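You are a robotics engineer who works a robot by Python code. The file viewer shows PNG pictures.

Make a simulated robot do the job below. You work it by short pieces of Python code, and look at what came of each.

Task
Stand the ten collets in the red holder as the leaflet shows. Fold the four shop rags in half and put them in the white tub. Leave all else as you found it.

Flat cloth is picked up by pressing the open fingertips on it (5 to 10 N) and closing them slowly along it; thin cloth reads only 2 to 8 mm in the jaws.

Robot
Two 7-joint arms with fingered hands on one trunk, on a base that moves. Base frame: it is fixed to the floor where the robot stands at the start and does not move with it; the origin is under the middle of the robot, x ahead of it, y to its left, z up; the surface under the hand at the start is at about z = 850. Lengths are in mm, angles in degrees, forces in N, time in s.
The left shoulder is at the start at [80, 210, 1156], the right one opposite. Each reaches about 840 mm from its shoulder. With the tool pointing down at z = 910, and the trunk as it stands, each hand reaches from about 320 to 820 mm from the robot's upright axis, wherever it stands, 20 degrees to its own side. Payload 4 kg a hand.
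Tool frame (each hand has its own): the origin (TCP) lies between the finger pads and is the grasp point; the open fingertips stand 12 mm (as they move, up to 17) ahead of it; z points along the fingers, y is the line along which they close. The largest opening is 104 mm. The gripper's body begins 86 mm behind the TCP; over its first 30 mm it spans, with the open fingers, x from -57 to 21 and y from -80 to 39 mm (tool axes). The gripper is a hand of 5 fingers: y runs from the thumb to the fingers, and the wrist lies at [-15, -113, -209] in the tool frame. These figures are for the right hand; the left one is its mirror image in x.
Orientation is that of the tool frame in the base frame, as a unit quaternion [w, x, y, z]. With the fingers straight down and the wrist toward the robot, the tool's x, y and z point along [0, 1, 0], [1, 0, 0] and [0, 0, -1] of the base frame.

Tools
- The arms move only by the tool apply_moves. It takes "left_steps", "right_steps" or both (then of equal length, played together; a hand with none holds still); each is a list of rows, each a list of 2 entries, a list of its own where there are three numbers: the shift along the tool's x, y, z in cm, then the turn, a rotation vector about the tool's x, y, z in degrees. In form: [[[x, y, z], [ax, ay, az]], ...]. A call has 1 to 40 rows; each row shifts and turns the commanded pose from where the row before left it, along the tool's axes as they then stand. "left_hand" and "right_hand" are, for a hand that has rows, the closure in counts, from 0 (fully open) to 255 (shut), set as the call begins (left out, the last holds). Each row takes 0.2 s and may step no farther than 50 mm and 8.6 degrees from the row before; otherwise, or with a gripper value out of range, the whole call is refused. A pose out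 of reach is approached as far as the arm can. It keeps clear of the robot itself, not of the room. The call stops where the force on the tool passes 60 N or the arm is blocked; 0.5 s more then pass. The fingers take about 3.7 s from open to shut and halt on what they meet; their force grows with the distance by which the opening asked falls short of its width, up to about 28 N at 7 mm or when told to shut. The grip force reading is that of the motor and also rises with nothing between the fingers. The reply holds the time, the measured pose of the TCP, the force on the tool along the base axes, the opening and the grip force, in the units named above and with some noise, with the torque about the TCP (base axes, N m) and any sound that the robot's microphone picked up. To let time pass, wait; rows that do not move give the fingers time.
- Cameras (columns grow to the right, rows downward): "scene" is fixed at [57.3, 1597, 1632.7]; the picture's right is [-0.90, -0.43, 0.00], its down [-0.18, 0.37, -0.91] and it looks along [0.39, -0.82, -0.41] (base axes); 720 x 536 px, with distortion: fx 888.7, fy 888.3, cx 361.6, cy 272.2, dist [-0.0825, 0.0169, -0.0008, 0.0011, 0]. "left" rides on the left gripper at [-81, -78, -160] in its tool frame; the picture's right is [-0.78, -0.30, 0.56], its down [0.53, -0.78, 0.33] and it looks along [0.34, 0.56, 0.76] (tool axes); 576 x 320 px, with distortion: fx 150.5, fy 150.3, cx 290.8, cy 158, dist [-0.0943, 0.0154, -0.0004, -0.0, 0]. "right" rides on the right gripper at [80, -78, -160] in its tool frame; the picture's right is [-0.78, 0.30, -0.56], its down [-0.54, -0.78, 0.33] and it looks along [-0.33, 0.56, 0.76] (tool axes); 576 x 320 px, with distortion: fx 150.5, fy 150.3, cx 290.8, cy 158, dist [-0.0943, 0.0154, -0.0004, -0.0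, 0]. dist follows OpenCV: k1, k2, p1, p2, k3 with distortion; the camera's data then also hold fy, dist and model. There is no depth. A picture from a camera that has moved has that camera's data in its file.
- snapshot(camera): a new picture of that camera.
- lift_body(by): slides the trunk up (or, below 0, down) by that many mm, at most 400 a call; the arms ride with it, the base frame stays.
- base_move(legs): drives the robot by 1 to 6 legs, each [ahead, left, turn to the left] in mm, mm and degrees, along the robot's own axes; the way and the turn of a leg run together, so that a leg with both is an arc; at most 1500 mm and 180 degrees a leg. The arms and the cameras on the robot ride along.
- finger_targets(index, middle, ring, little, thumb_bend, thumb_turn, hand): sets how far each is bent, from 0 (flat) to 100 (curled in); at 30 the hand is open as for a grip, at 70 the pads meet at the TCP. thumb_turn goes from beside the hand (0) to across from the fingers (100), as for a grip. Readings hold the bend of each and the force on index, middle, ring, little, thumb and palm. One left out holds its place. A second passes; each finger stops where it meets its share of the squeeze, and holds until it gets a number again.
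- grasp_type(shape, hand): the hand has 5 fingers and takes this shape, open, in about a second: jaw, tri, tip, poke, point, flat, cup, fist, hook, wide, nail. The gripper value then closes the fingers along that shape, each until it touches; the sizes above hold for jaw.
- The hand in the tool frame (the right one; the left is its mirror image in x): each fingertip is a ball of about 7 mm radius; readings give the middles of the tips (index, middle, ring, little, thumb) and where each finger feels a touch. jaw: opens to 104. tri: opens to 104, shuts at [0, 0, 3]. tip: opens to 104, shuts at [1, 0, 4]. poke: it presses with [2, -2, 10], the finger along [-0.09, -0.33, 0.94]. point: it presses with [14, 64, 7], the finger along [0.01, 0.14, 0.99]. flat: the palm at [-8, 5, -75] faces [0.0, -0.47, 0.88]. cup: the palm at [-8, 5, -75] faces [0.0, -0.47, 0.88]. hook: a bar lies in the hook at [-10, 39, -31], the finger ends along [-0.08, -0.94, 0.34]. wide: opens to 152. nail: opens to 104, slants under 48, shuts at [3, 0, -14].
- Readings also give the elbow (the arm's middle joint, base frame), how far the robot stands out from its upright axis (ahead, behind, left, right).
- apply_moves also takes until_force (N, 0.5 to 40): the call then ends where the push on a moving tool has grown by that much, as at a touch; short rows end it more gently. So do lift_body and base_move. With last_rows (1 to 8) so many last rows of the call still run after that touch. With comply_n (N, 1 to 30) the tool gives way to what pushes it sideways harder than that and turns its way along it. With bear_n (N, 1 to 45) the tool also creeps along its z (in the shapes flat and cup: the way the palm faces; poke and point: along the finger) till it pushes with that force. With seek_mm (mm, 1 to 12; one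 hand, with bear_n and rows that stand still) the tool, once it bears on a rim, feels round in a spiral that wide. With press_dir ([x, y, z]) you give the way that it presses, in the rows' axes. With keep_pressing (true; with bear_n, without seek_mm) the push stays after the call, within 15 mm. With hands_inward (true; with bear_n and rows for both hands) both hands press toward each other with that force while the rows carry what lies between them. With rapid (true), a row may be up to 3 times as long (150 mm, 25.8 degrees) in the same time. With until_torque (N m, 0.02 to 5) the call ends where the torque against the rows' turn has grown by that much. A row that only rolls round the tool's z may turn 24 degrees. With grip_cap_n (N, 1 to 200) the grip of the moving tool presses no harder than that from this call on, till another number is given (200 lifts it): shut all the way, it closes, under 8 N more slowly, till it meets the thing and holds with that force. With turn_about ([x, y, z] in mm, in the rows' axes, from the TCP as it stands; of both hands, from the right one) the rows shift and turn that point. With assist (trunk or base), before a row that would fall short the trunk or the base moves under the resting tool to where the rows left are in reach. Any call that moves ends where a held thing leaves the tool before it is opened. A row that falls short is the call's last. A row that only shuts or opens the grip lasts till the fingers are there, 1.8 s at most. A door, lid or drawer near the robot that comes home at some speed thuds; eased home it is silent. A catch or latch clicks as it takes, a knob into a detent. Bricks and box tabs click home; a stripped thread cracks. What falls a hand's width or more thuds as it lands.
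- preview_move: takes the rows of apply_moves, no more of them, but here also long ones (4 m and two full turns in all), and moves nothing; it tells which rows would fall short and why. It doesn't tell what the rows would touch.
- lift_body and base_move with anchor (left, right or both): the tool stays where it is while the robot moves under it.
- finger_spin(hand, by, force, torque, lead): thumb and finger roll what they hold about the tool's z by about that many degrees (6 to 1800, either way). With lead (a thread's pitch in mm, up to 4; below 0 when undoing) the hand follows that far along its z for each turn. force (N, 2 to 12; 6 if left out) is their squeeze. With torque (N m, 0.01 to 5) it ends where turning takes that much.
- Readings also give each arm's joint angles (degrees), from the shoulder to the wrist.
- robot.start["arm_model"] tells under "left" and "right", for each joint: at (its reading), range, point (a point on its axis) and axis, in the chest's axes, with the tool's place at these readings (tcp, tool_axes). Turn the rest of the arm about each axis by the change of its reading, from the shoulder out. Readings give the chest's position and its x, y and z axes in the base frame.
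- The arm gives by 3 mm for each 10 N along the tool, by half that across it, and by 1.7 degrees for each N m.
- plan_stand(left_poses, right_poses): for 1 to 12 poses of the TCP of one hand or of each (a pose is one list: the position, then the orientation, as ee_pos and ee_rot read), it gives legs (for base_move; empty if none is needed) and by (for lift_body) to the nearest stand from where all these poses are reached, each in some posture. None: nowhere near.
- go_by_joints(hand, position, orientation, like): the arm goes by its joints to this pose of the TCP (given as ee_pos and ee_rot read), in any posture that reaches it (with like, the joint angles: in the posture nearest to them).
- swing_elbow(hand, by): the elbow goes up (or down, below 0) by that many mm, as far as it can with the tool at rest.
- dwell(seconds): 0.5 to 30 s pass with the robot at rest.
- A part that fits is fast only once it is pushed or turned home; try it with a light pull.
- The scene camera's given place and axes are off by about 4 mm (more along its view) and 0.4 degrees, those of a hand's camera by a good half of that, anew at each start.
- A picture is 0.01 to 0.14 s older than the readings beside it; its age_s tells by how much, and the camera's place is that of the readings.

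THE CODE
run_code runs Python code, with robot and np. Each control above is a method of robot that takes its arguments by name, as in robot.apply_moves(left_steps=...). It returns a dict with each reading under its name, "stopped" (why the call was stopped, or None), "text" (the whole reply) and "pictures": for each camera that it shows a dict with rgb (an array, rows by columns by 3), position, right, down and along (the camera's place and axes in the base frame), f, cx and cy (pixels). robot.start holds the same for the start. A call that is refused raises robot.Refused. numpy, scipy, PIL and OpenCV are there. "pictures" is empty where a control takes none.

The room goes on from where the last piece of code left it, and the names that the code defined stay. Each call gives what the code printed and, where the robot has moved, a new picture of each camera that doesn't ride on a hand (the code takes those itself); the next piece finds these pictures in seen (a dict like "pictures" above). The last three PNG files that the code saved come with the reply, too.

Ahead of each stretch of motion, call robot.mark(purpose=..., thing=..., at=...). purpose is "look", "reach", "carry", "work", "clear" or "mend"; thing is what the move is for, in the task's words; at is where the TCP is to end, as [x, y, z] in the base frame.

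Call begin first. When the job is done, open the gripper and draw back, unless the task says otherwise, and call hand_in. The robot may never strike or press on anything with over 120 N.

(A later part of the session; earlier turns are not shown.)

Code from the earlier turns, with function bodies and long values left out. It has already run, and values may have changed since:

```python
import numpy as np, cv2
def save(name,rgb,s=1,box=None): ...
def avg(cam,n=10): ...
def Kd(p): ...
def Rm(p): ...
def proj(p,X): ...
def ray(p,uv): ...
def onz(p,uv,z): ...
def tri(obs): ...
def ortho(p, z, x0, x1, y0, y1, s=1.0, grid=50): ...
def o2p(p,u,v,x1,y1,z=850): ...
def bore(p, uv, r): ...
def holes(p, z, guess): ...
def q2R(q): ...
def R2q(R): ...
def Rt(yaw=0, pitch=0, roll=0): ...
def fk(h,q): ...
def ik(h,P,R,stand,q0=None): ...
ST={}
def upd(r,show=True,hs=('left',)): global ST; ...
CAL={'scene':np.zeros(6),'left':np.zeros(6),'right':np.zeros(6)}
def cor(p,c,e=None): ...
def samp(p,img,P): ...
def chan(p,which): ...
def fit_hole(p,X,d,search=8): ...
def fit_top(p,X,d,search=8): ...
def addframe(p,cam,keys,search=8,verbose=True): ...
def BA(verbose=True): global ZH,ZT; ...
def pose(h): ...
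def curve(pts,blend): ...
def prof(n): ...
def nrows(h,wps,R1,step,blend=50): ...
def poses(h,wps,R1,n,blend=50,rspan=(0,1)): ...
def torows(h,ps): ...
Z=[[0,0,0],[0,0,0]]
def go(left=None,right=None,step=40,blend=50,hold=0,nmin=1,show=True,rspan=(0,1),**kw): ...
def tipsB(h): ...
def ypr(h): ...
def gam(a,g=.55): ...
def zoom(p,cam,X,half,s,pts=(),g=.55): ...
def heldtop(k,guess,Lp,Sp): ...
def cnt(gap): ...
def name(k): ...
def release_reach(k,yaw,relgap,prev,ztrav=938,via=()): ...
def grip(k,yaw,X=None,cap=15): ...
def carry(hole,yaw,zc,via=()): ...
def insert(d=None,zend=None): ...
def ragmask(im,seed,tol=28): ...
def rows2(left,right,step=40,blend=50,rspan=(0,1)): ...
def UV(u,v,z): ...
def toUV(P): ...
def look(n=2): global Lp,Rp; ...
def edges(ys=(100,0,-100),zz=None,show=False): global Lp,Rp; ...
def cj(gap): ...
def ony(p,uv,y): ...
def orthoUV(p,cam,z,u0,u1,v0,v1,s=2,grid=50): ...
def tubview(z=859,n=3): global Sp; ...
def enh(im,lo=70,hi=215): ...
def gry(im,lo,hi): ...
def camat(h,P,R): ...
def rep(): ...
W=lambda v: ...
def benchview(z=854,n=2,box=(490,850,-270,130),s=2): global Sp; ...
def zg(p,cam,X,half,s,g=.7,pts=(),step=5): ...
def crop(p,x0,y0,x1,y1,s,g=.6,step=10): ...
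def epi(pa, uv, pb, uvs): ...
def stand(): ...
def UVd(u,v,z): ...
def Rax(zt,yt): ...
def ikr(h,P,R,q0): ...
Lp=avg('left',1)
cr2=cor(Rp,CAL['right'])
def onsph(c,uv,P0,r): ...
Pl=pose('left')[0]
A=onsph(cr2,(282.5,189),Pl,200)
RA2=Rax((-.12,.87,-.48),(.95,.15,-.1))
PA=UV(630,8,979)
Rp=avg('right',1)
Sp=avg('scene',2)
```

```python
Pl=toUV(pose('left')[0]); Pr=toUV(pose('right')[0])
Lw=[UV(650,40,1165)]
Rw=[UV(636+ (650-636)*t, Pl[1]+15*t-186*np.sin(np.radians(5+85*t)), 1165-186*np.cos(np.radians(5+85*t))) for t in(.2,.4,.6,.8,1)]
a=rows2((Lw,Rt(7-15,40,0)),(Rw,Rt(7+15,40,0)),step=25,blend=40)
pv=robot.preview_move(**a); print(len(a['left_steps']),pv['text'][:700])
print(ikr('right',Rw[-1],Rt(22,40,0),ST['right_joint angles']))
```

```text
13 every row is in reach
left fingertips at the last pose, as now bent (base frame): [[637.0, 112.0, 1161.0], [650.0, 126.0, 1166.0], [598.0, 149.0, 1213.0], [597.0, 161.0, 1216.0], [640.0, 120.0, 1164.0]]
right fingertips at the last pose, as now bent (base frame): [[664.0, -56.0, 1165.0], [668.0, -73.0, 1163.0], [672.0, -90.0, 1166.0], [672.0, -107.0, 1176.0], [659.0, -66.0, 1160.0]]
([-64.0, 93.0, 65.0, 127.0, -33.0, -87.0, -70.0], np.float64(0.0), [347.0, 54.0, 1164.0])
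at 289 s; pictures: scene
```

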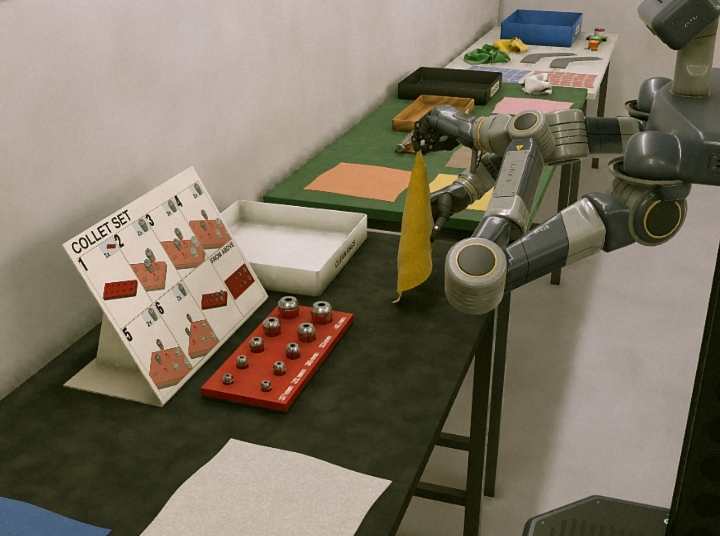

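```python
robot.mark(purpose='mend',thing='yellow shop rag',at=UV(700,-150,1165).round().tolist())
Lw=[UV(700,35,1165)]
Rw=[UV(636+ (700-636)*t, Pl[1]+10*t-186*np.sin(np.radians(5+85*t)), 1165-186*np.cos(np.radians(5+85*t))) for t in(.2,.4,.6,.8,1)]
a=rows2((Lw,Rt(7-15,40,0)),(Rw,Rt(7+10,40,0)),step=22,blend=40)
upd(robot.apply_moves(**a),hs=('left','right'))
print(ST['right_joint angles'],toUV(ST['right_elbow']))
look(1); Sp=avg('scene',2)
save('b.png',zoom(Sp,'scene',UV(700,-50,1040),130,4,[],.8))
```

```text
t=292.2 stop=None | left p=[689.8, 118.1, 1165.3] F=[1.7, -3.5, 3.5] gap=0.0 gf=27.5 ff=[0.0, 0.0, 0.0, 0.1, 0.1, 0.0] | right p=[711.9, -61.9, 1166.6] F=[-1.1, 4.6, 0.0] gap=0.0 gf=28.3 ff=[0.0, 0.1, 0.0, 0.1, 0.1, 0.0]
[-64.0, 95.3, 68.7, 118.7, -34.2, -73.2, -69.3] [ 344.32428711   55.45074667 1177.        ]
at 293 s; pictures: scene, l.png, b.png
```

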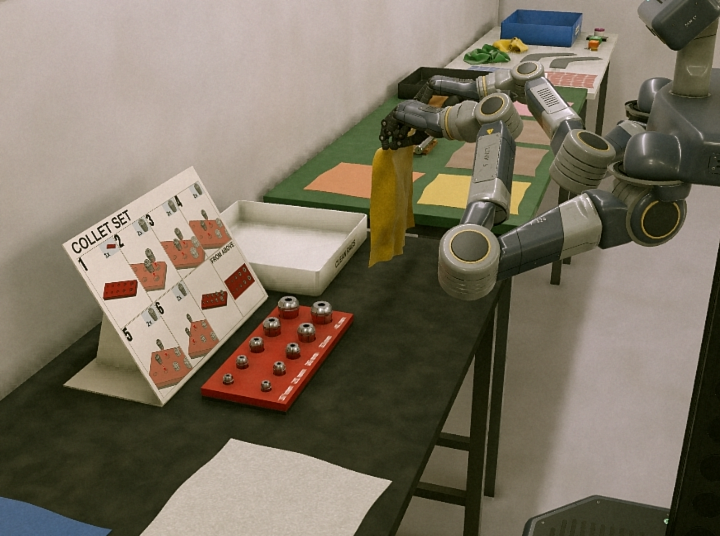

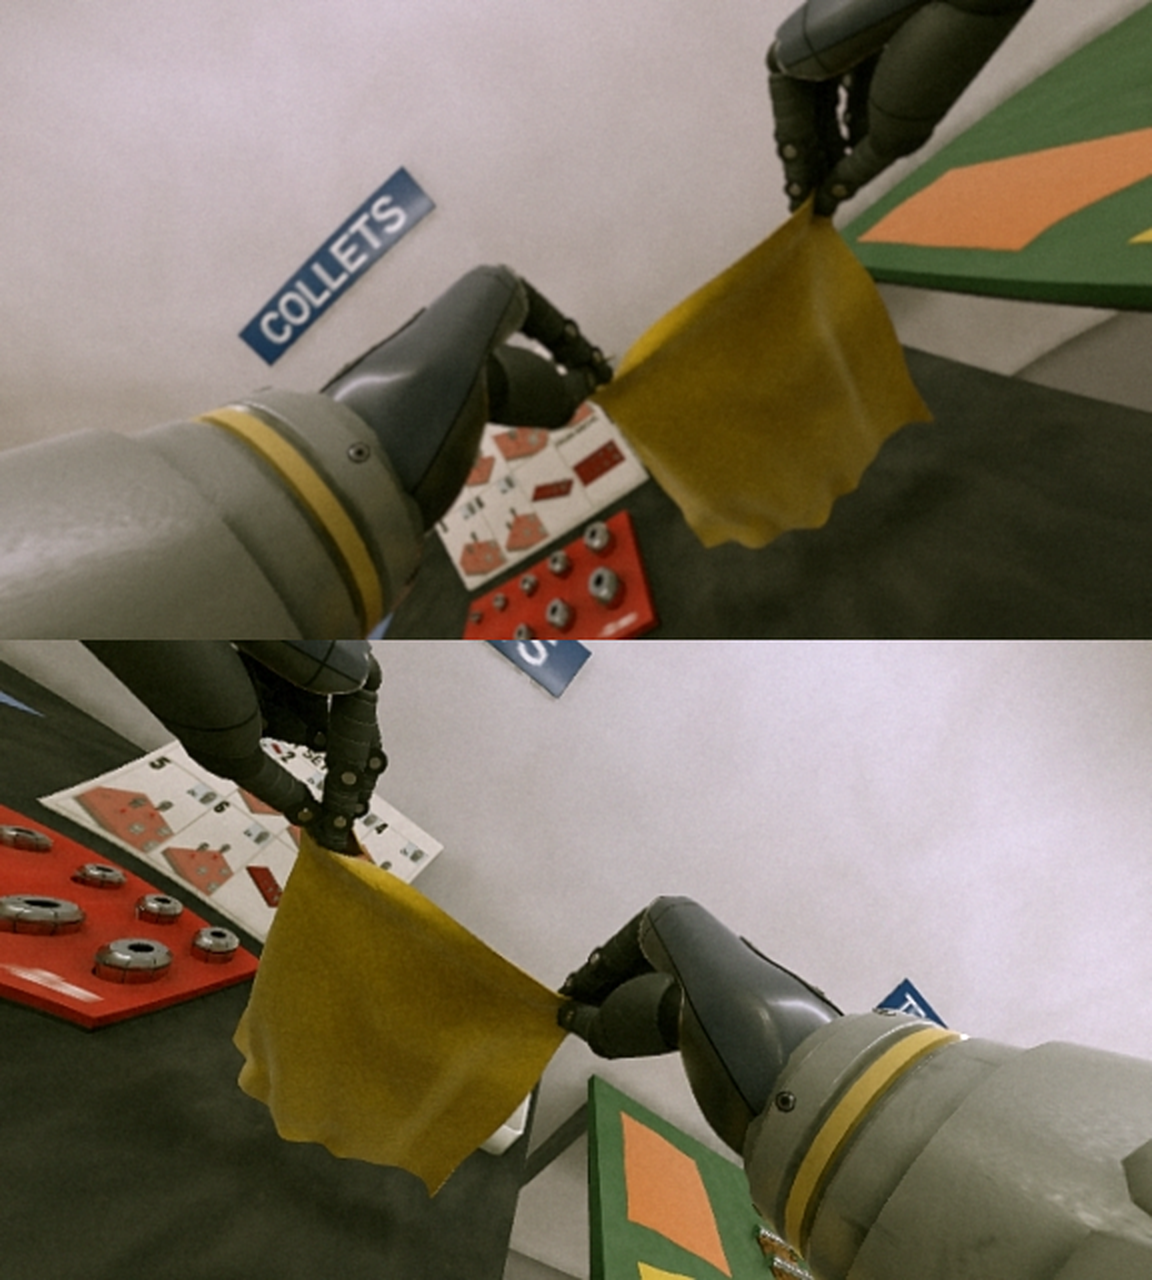

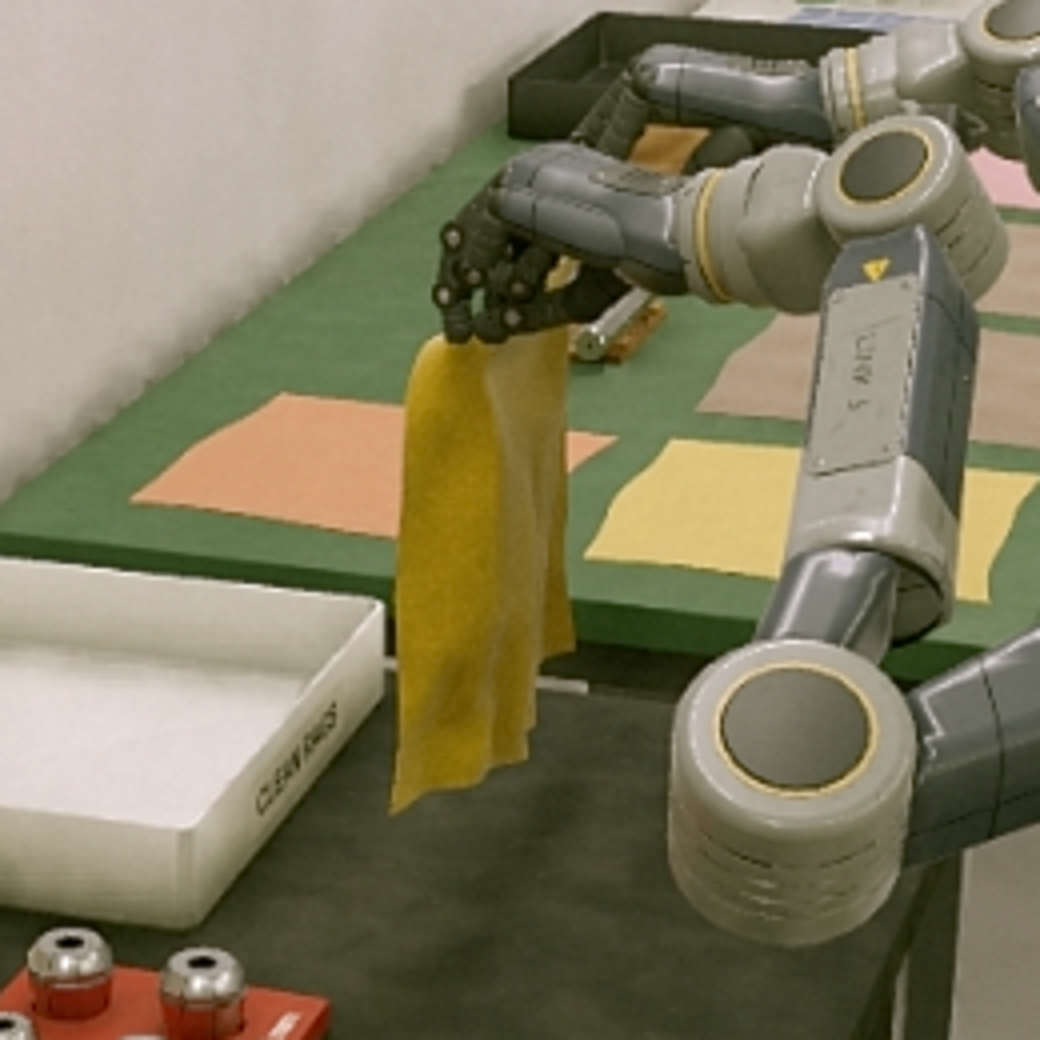

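```python
look(3); Sp=avg('scene',6)
save('a.png',np.hstack([crop(Lp,280,90,480,290,4),crop(Rp,100,80,300,280,4)]))
save('b.png',crop(Sp,355,120,435,280,7,g=.7))
print(ST['left_fingertips'])
```

```text
[[-7.5, -2.9, 2.8], [8.8, 7.4, 5.3], [25.2, -4.4, -66.6], [36.4, -5.7, -69.7], [0.7, -0.3, 0.8]]
at 293 s; pictures: l.png, a.png, b.png
```

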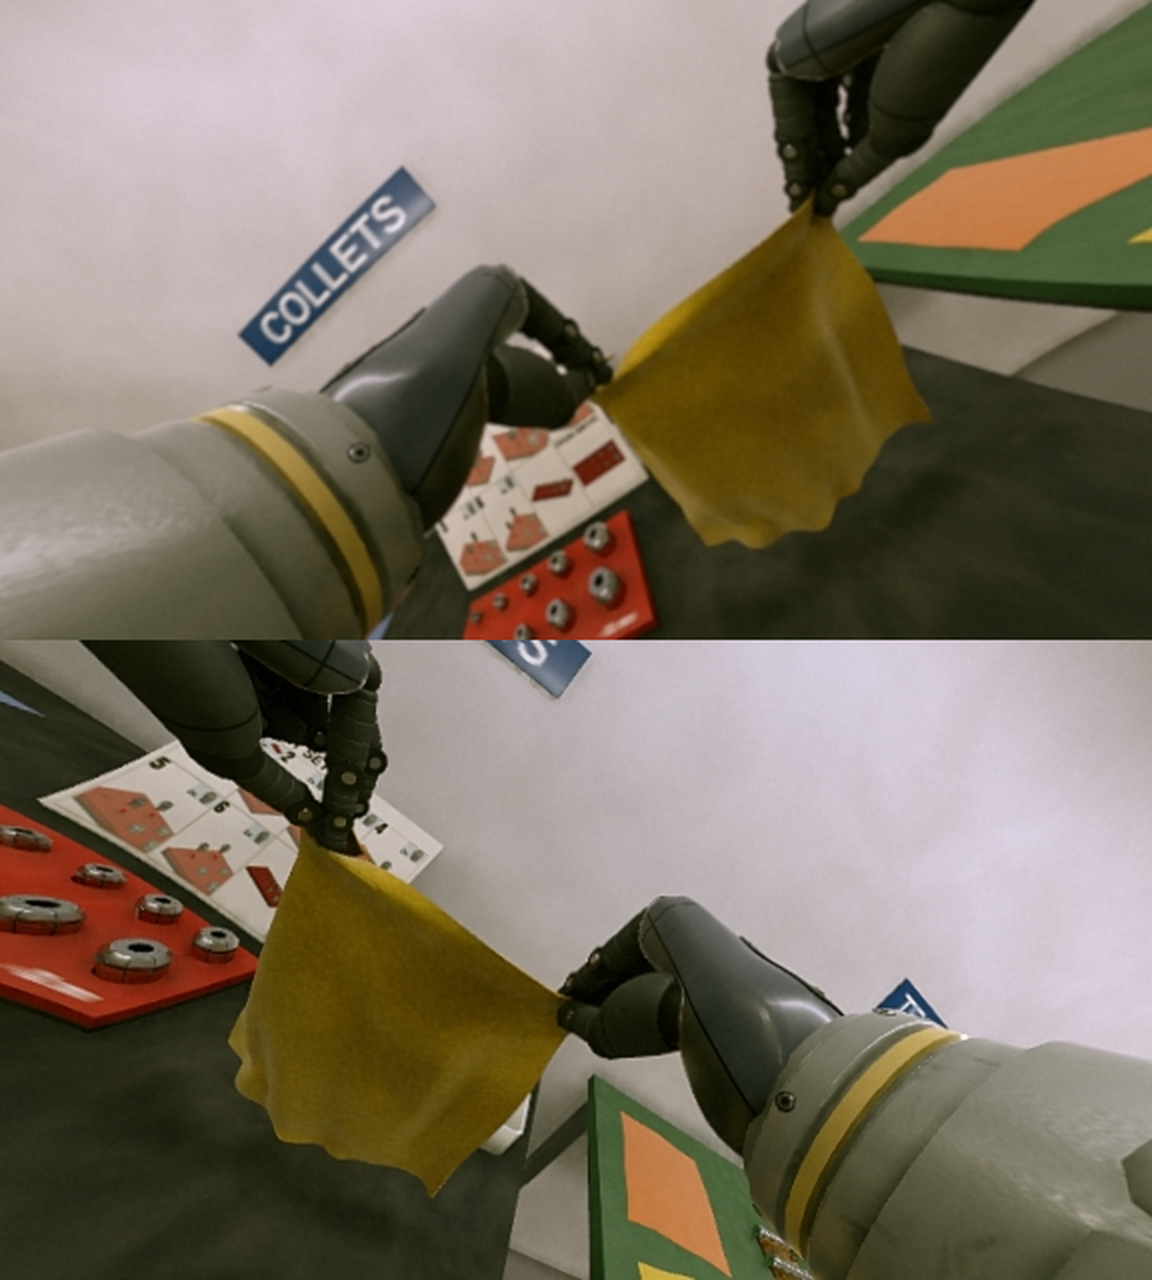

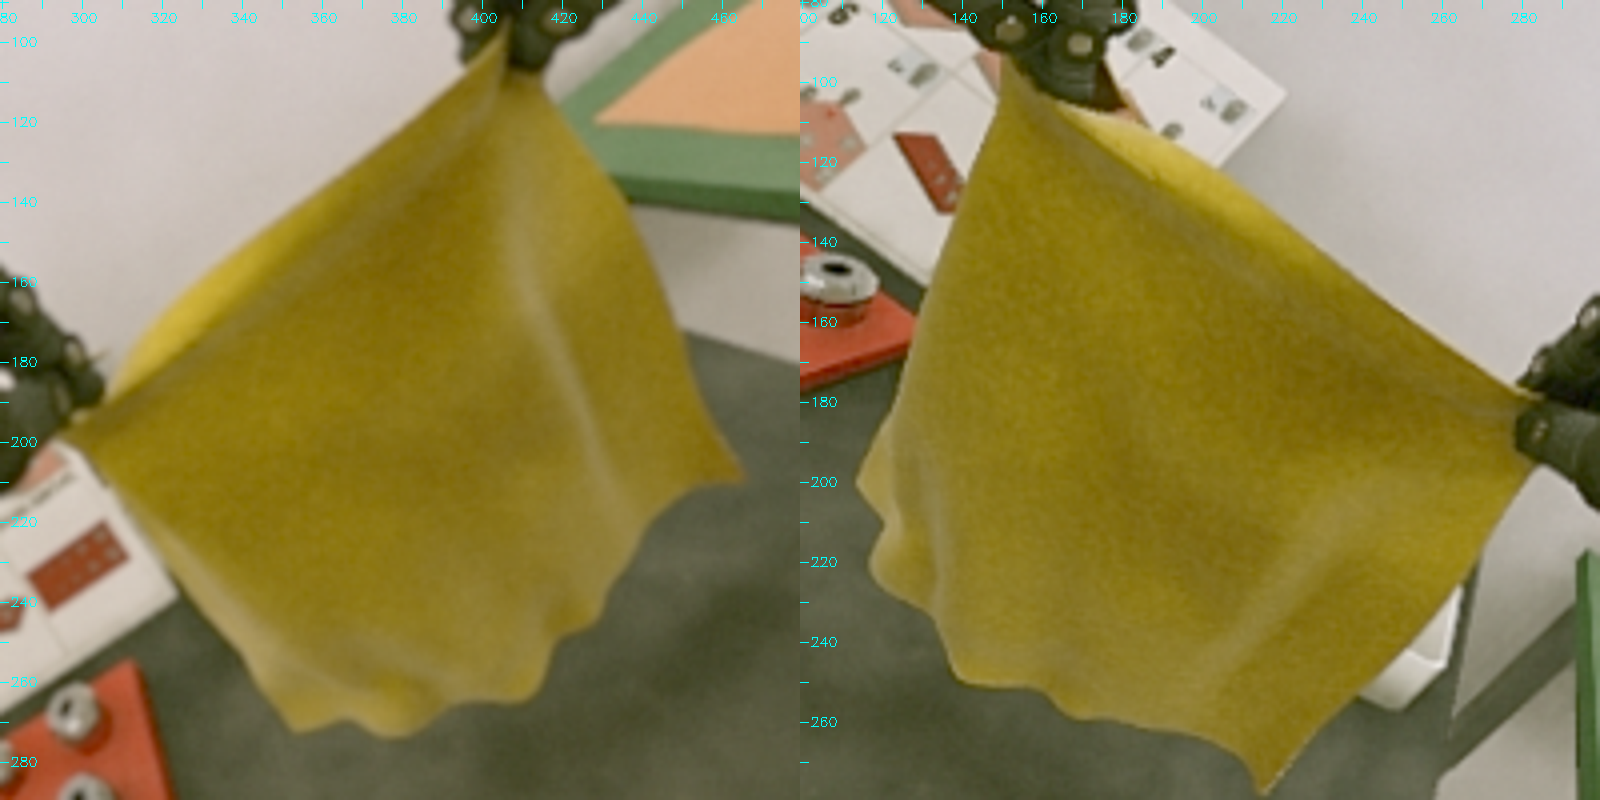

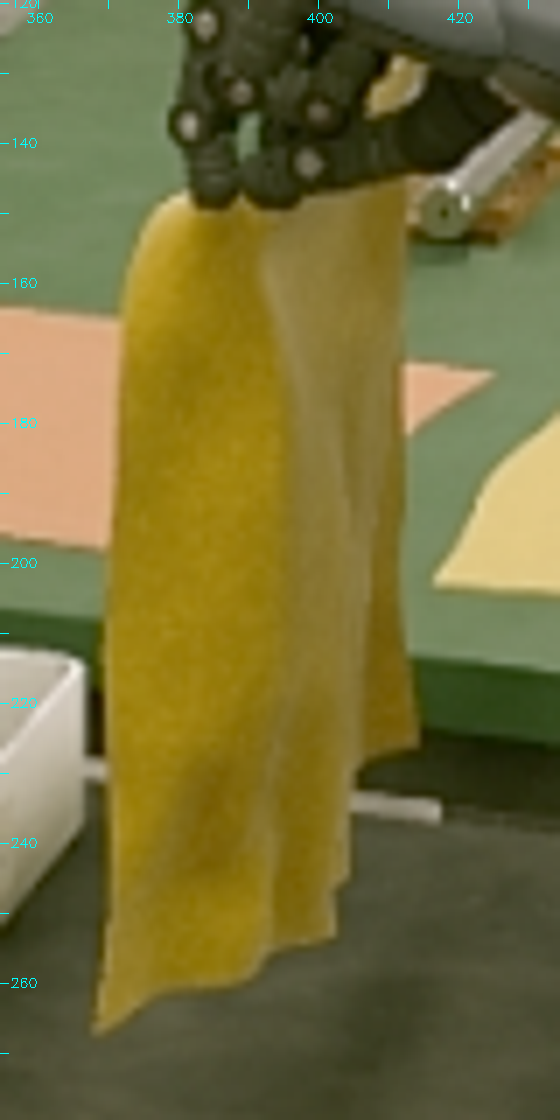

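```python
Pr=toUV(pose('right')[0]); print(Pr.round())
RL=Rax((.1,-.85,-.5),(.97,.05,.1))
Lw=[UV(700,Pr[1]+176*np.sin(np.radians(a_)),Pr[2]+12-176*np.cos(np.radians(a_))) for a_ in(70,50,28)]
print(ikr('left',Lw[-1],RL,ST['left_joint angles']), ikr('left',UV(700,-130,950),RL,ST['left_joint angles']))
a=rows2((Lw,RL),([UV(700,Pr[1],Pr[2]+12)],Rt(7+5,25,0)),step=25,blend=40)
print(robot.preview_move(**a)['text'][:300])
```

```text
[ 699. -148. 1167.]
([27.0, 44.0, -56.0, 101.0, 40.0, -51.0, 68.0], np.float64(0.0), [405.0, 303.0, 935.0]) ([18.0, 38.0, -59.0, 92.0, 27.0, -40.0, 73.0], np.float64(0.0), [394.0, 267.0, 914.0])
every row is in reach
left fingertips at the last pose, as now bent (base frame): [[701.0, 16.0, 1028.0], [711.0, 24.0, 1013.0], [685.0, 89.0, 1035.0], [684.0, 99.0, 1026.0], [703.0, 23.0, 1022.0]]
right fingertips at the last pose, as now bent (base frame): [[718.0, -55.0, 1175.0], [716.0, -73.0, 1
at 293 s; pictures: scene
```

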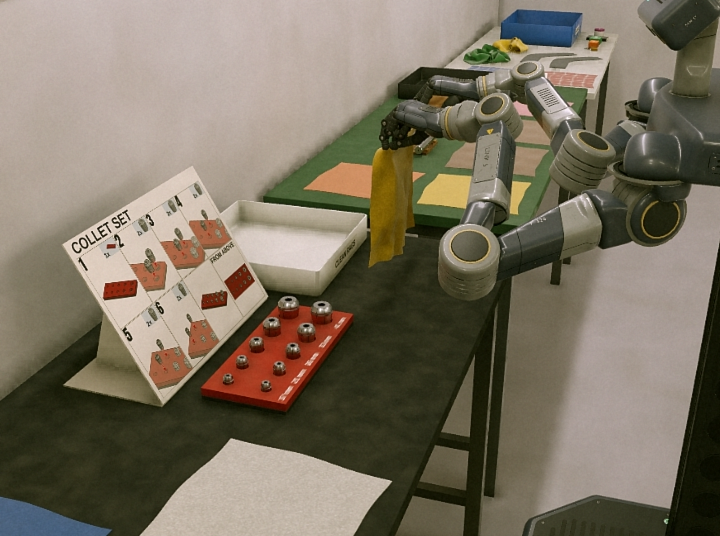

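```python
robot.mark(purpose='mend',thing='yellow shop rag',at=UV(690,-20,1000).round().tolist())
upd(robot.apply_moves(**a),hs=('left','right'))
upd(robot.apply_moves(left_steps=[Z]*4,left_hand=cj(40)))
go(left=([UV(690,-10,1010)],None),step=15,hold=4)
print(toUV(ST['left_elbow']).round())
look(1); Sp=avg('scene',2)
save('b.png',zoom(Sp,'scene',UV(700,-130,1020),130,4,[],.8))
```

```text
t=295.6 stop=None | left p=[703.5, 21.9, 1023.9] F=[2.9, -0.8, 8.1] gap=0.0 gf=28.2 ff=[0.0, 0.0, 0.0, 0.0, 0.1, 0.0] | right p=[713.0, -63.6, 1176.5] F=[-0.6, 0.4, -3.4] gap=0.0 gf=27.9 ff=[0.0, 0.0, 0.0, 0.0, 0.0, 0.0]
t=298.0 stop=None | left p=[703.7, 22.4, 1024.4] F=[3.0, 0.0, 3.7] gap=41.4 gf=0.0 ff=[0.1, 0.1, 0.0, 0.0, 0.1, 0.0]
t=300.3 stop=None | left p=[685.5, 74.6, 1008.9] F=[3.7, 0.2, 1.5] gap=41.4 gf=0.1 ff=[0.1, 0.0, 0.0, 0.0, 0.0, 0.1]
[365. 331. 922.]
at 303 s; pictures: scene, l.png, b.png
```

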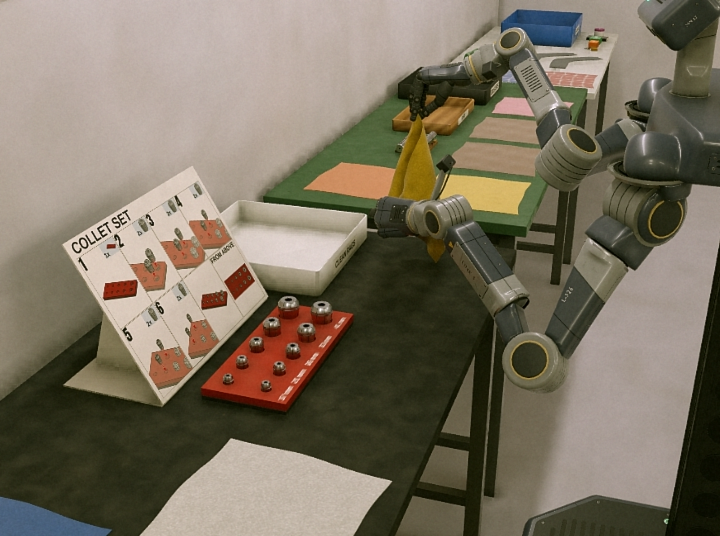

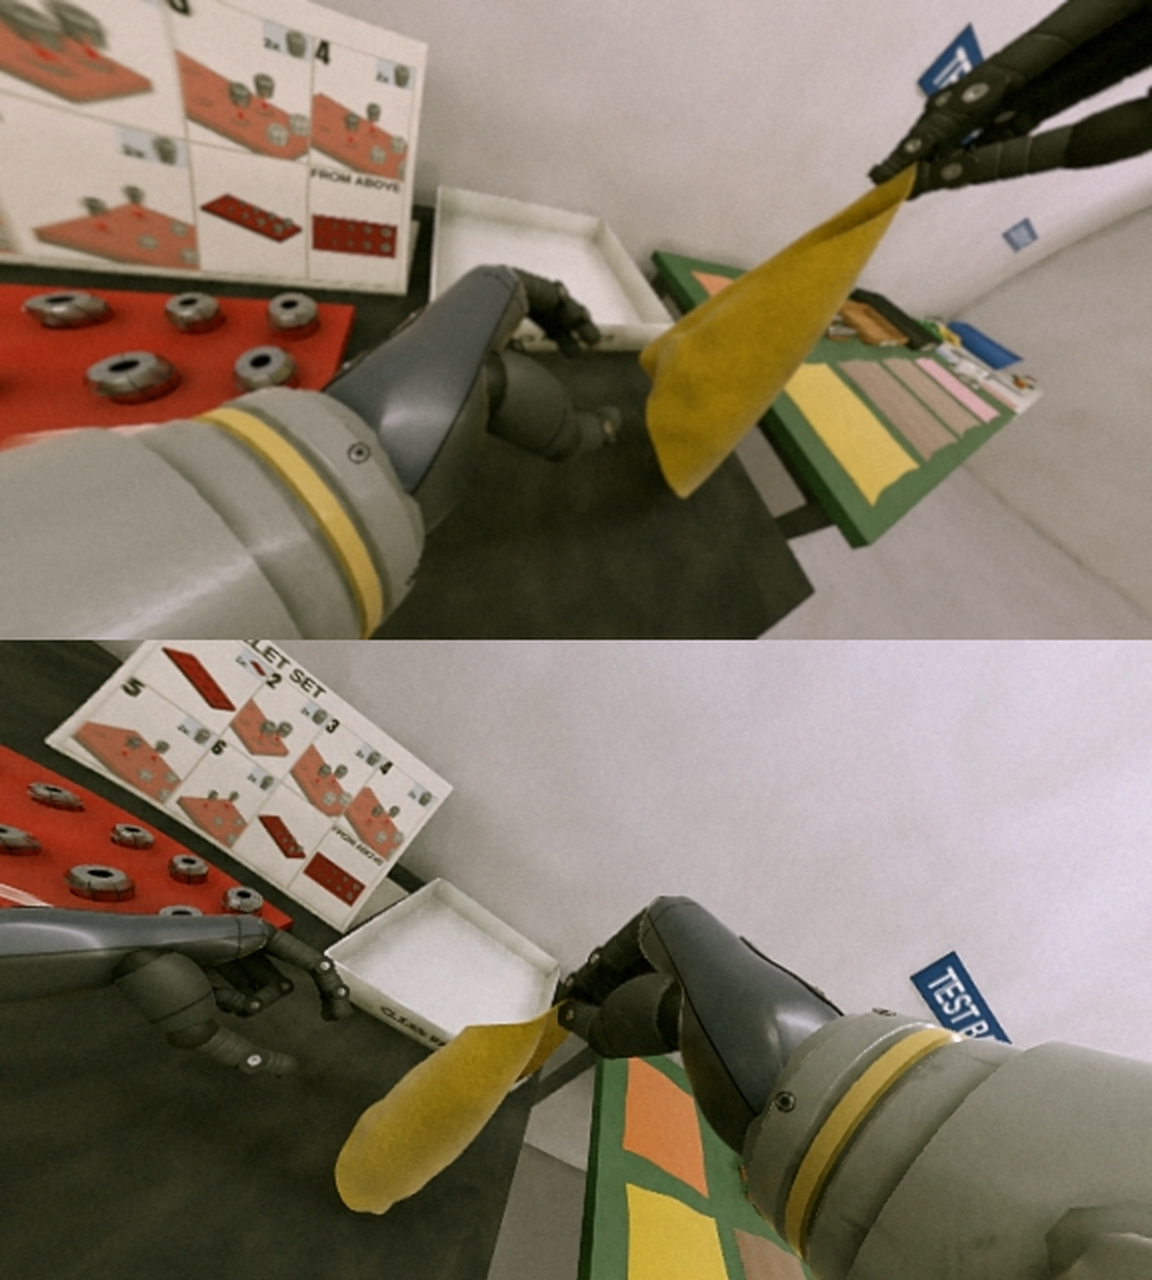

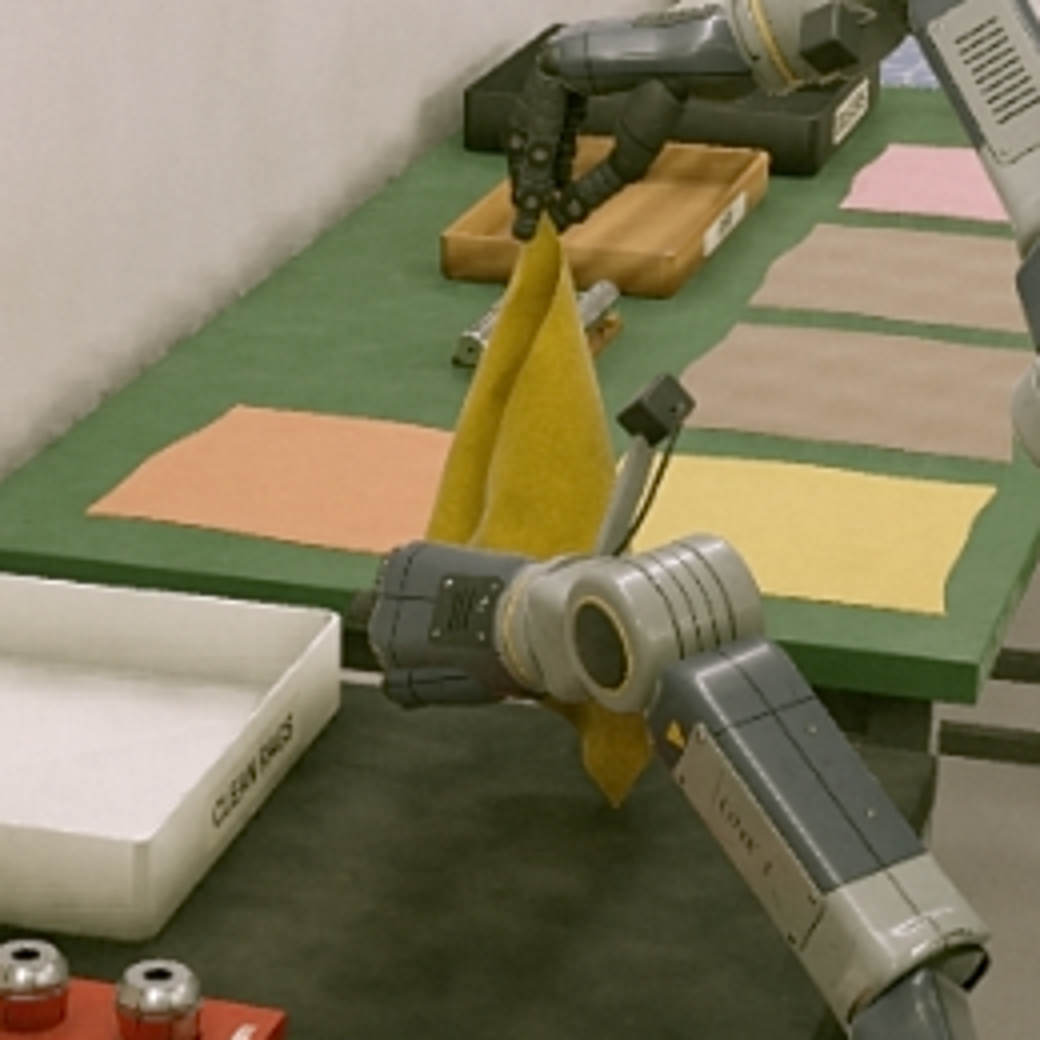

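```python
Lp=avg('left',1); Rp=avg('right',1); Sp=avg('scene',1)
save('a.png',np.hstack([crop(Lp,300,70,480,260,5),crop(Rp,140,130,320,320,5)]))
save('b.png',crop(Sp,370,100,470,290,5,g=.7))
cl,cr,cs=cor(Lp,CAL['left']),cor(Rp,CAL['right']),cor(Sp,CAL['scene'])
print(toUV(cl['position']).round(),toUV(cr['position']).round())
```

```text
[ 594.   83. 1149.] [ 554.  -85. 1287.]
at 303 s; pictures: a.png, b.png
```

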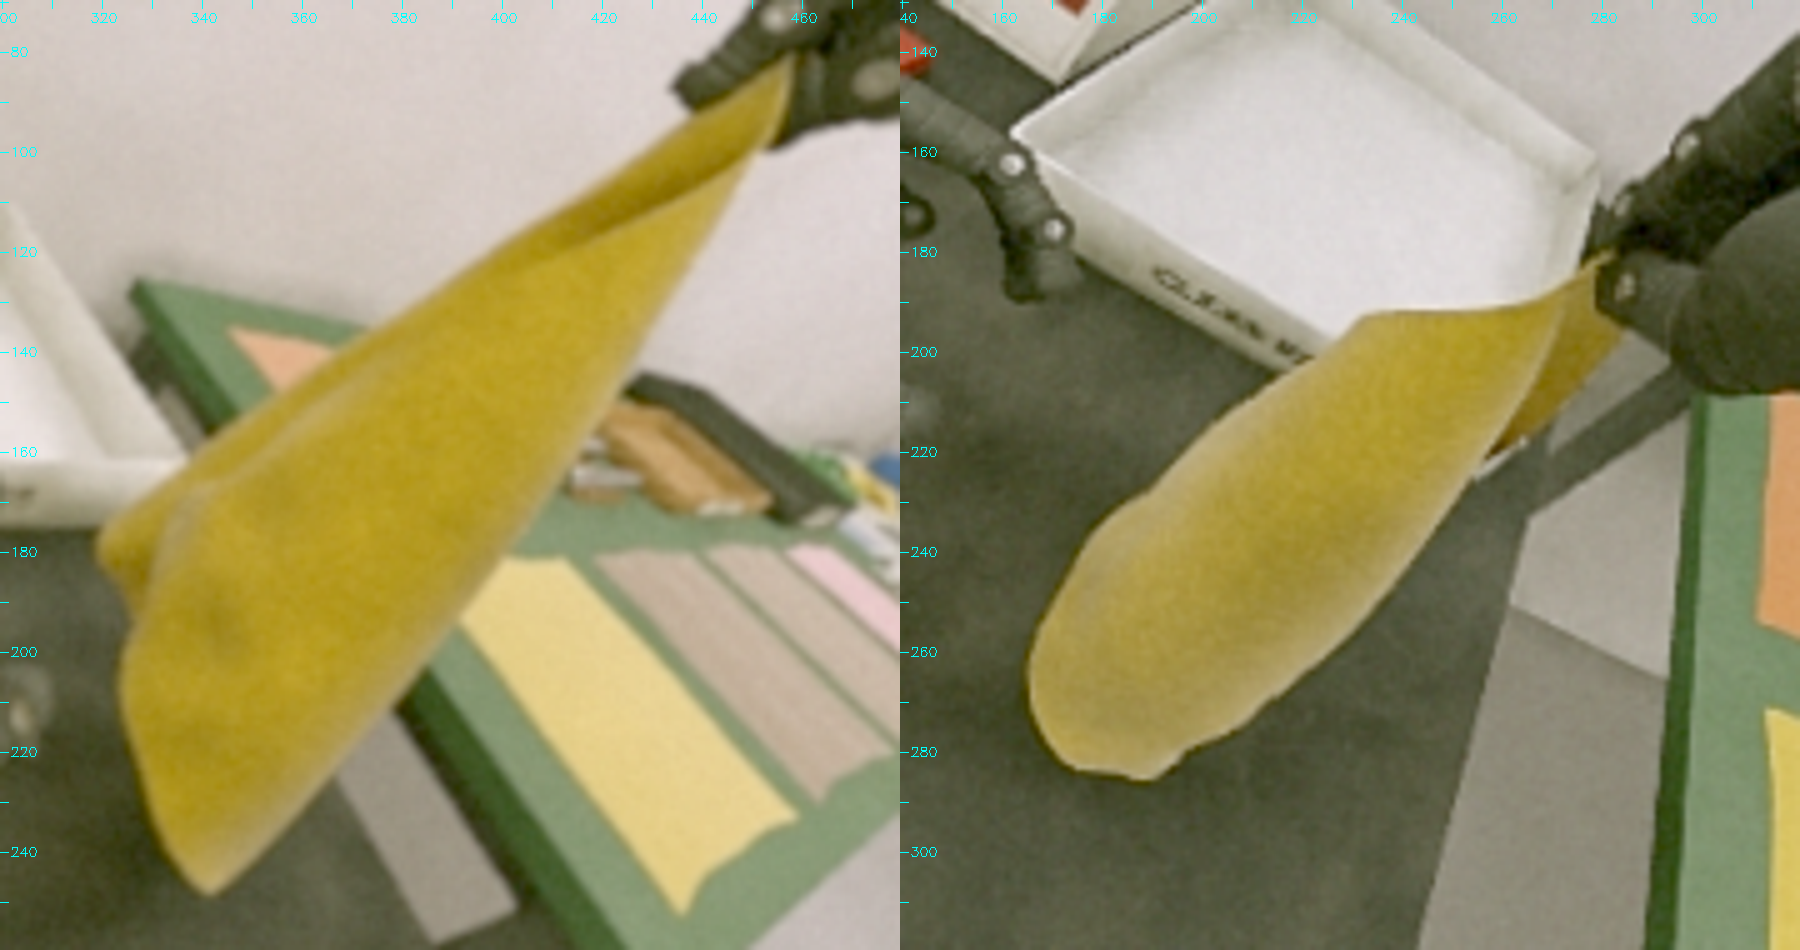

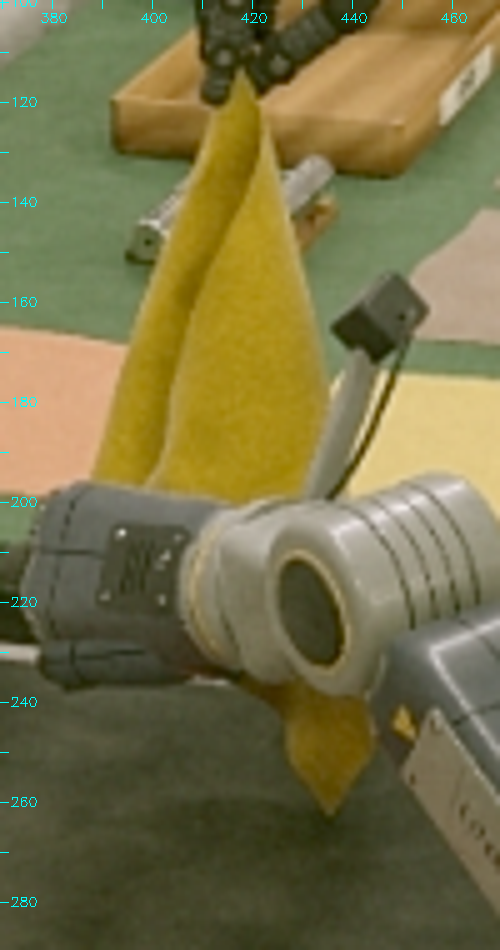

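```python
Xx,e=tri([(cl,np.array([341.,248])),(cs,np.array([435.5,262]))]); print(toUV(Xx).round(),e,np.linalg.norm(Xx-pose('right')[0]),proj(cr,Xx))
print(toUV(pose('right')[0]).round())
edgeS=[(421,127),(418,140),(410,155),(405,172),(402,190),(400,198)]
for w in((430,109),(400,123),(370,143),(338,168),(330,185)): print(w,epi(cl,w,cs,edgeS))
edge2=[(415,118),(408,132),(398,160),(388,194)]
for w in((420,105),(380,130),(340,160),(320,178)): print(w,epi(cl,w,cs,edge2))
print(Sp.get('age_s'),Lp.get('age_s'))
```

```text
[ 640. -166.  853.] [array([-4.1, -5. ]), array([ 5.9, -0.6])] 331.0562996027268 [[197.14234886 286.9637564 ]]
[ 700. -150. 1178.]
(430, 109) (np.float64(0.1), array([ 683., -112., 1149.]), array([419., 135.]))
(400, 123) (np.float64(0.1), array([ 692.,  -99., 1122.]), array([413., 149.]))
(370, 143) (np.float64(0.0), array([ 706., -101., 1080.]), array([406., 168.]))
(338, 168) (np.float64(0.0), array([ 715.,  -93., 1019.]), array([400., 197.]))
(330, 185) (np.float64(10.82497113160123), array([ 697.,  -61., 1022.]), array([400., 198.]))
(420, 105) (np.float64(0.1), array([ 715., -151., 1147.]), array([409., 130.]))
(380, 130) (np.float64(0.1), array([ 733., -142., 1091.]), array([399., 156.]))
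(340, 160) (np.float64(1.772004514666935), array([ 752., -133., 1006.]), array([388., 194.]))
(320, 178) (np.float64(16.597891432347666), array([ 714.,  -51., 1026.]), array([388., 194.]))
0.055 0.032
at 303 s; pictures: none, as the robot has not moved
```

```python
for yaw,pit in((50,25),(65,25),(80,25),(65,0),(80,0)):
    Rr=Rt(7+yaw,pit,0); w=[UV(690,-150,1195)]
    rows=torows('right',poses('right',w,Rr,nrows('right',w,Rr,30)))
    print(yaw,pit,robot.preview_move(right_steps=rows)['text'][:260].split('\n')[0], ikr('right',w[0],Rr,ST['right_joint angles']))
print(ST['right_joint angles'],toUV(ST['right_elbow']),ST["right joints allow a turn about the tool's z of"])
```

```text
50 25 every row is in reach ([-36.0, 113.0, 75.0, 88.0, -49.0, -113.0, -86.0], np.float64(0.0), [443.0, -46.0, 1271.0])
65 25 every row is in reach ([-28.0, 122.0, 93.0, 76.0, -60.0, -113.0, -97.0], np.float64(8.8), [443.0, -87.0, 1317.0])
80 25 every row is in reach ([-16.0, 122.0, 111.0, 56.0, -68.0, -113.0, -100.0], np.float64(35.7), [464.0, -139.0, 1322.0])
65 0 every row is in reach ([-31.0, 121.0, 83.0, 61.0, -76.0, -113.0, -87.0], np.float64(0.0), [439.0, -73.0, 1310.0])
80 0 every row is in reach ([-26.0, 122.0, 94.0, 52.0, -80.0, -113.0, -96.0], np.float64(22.0), [448.0, -95.0, 1317.0])
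[-58.8, 96.3, 57.0, 106.5, -56.3, -80.9, -49.7] [ 370.02620911   43.22735903 1178.        ] [120.0, -20.0]
at 303 s; pictures: scene
```

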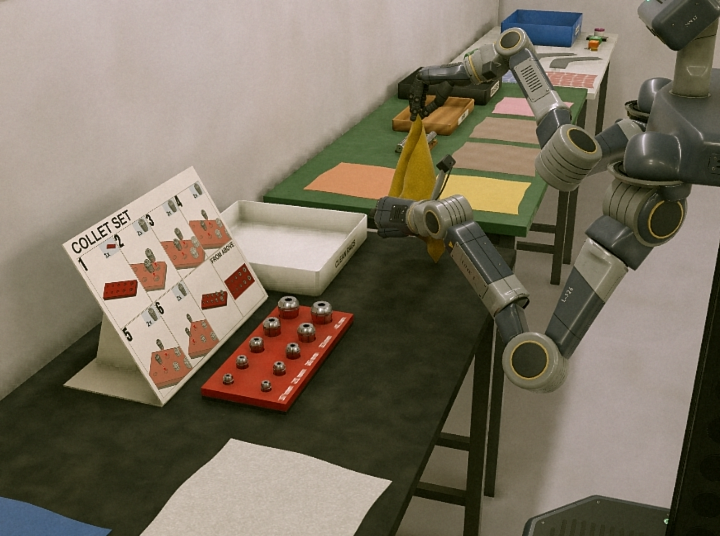

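```python
robot.mark(purpose='mend',thing='yellow shop rag',at=UV(690,-150,1193).round().tolist())
go(right=([UV(690,-150,1193)],Rt(7+72,25,0)),step=30,hold=5)
print(ST['right_joint angles'],toUV(ST['right_elbow']),ypr('right'))
look(1); Sp=avg('scene',1)
save('a.png',crop(Lp,300,50,480,260,5))
save('b.png',crop(Sp,370,90,470,290,5,g=.7))
```

```text
t=309.8 stop=None | right p=[703.0, -65.3, 1193.5] F=[0.7, 0.7, 0.3] gap=0.0 gf=27.8 ff=[0.0, 0.1, 0.0, 0.1, 0.0, 0.0]
[24.1, 78.4, -14.4, 70.9, 85.2, -103.5, -32.7] [ 488.46092839 -346.10825104 1078.        ] [78.6 24.9  0.2]
at 312 s; pictures: scene, l.png, a.png, b.png
```

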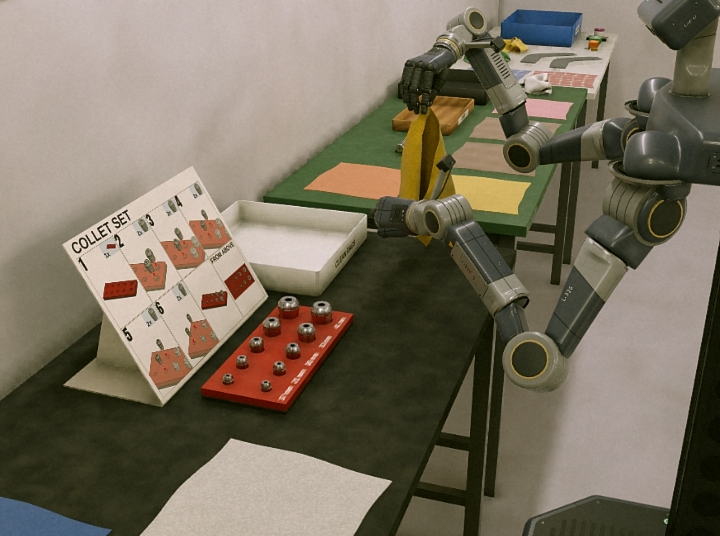

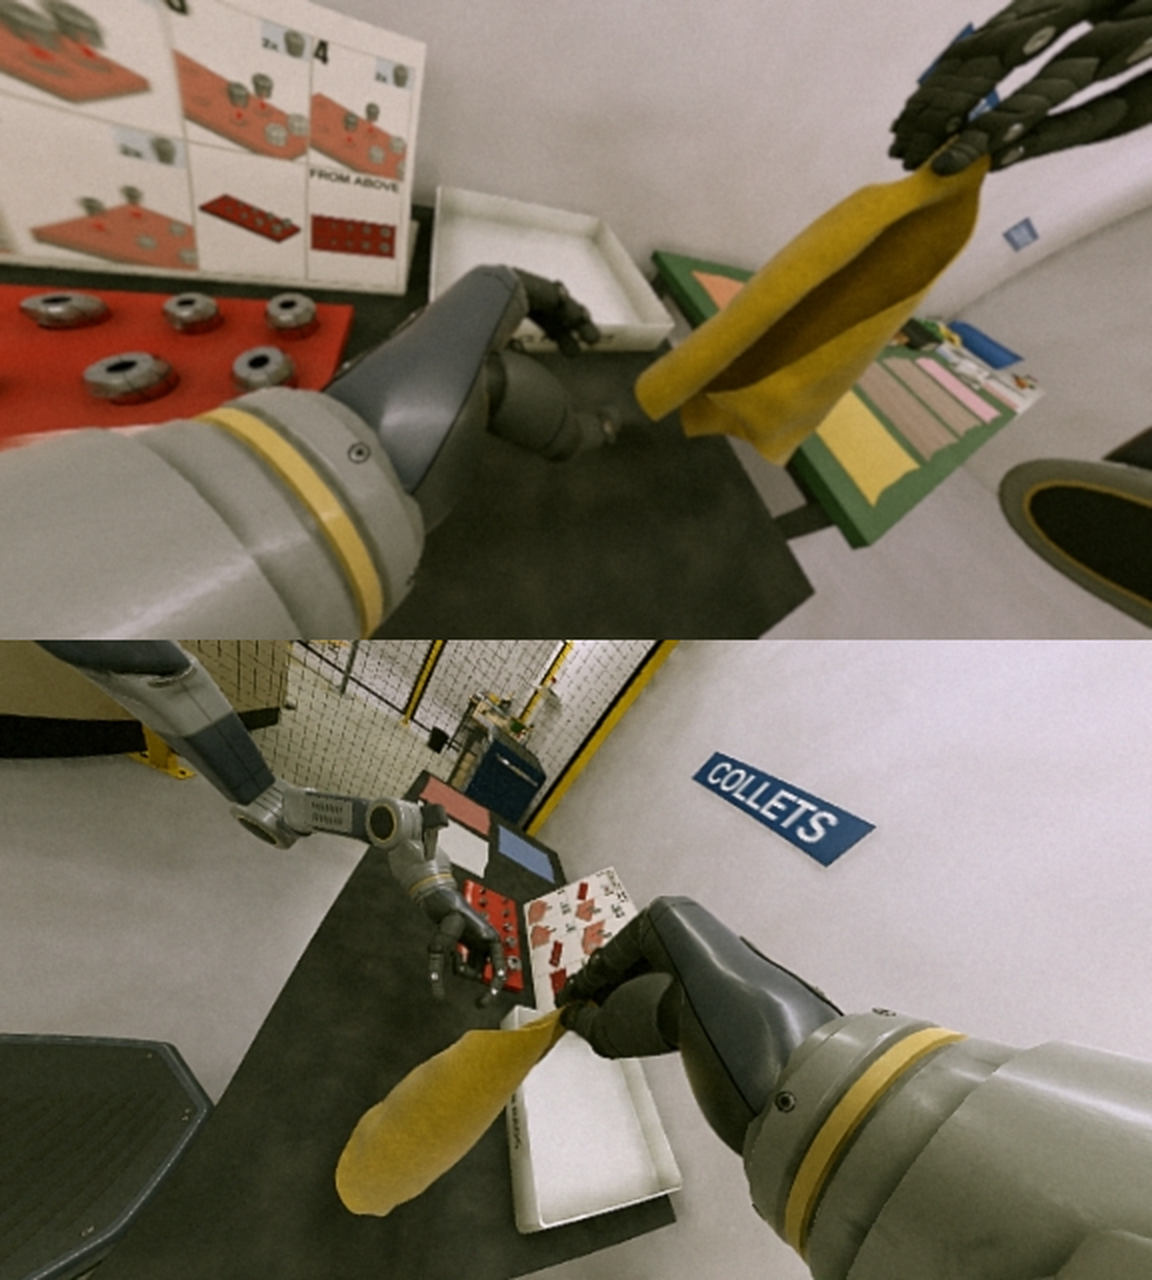

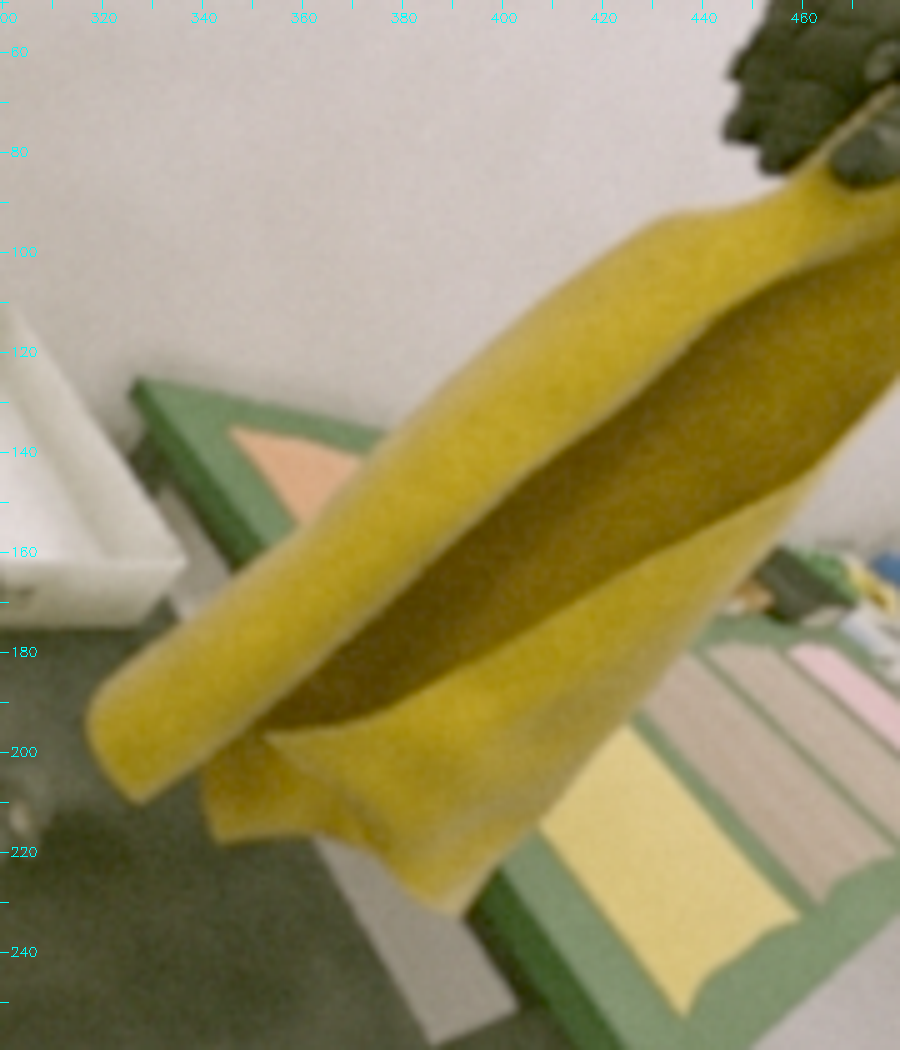

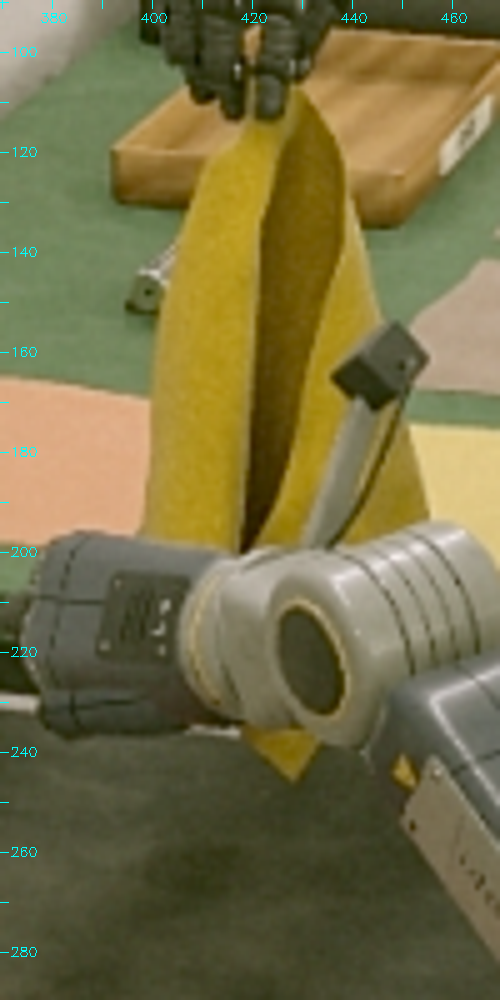

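```python
upd(robot.dwell(seconds=3),hs=('right',))
Lp=avg('left',1); Sp=avg('scene',1); Rp=avg('right',1)
cl,cr,cs=cor(Lp,CAL['left']),cor(Rp,CAL['right']),cor(Sp,CAL['scene'])
save('a.png',np.hstack([crop(Lp,300,110,480,260,6),crop(Sp,370,110,470,260,6,g=.7)]))
```

```text
t=315.9 stop=None | right p=[703.0, -65.2, 1193.5] F=[0.7, 0.7, 0.2] gap=0.0 gf=28.1 ff=[0.0, 0.0, 0.0, 0.0, 0.0, 0.0]
at 317 s; pictures: scene, a.png
```

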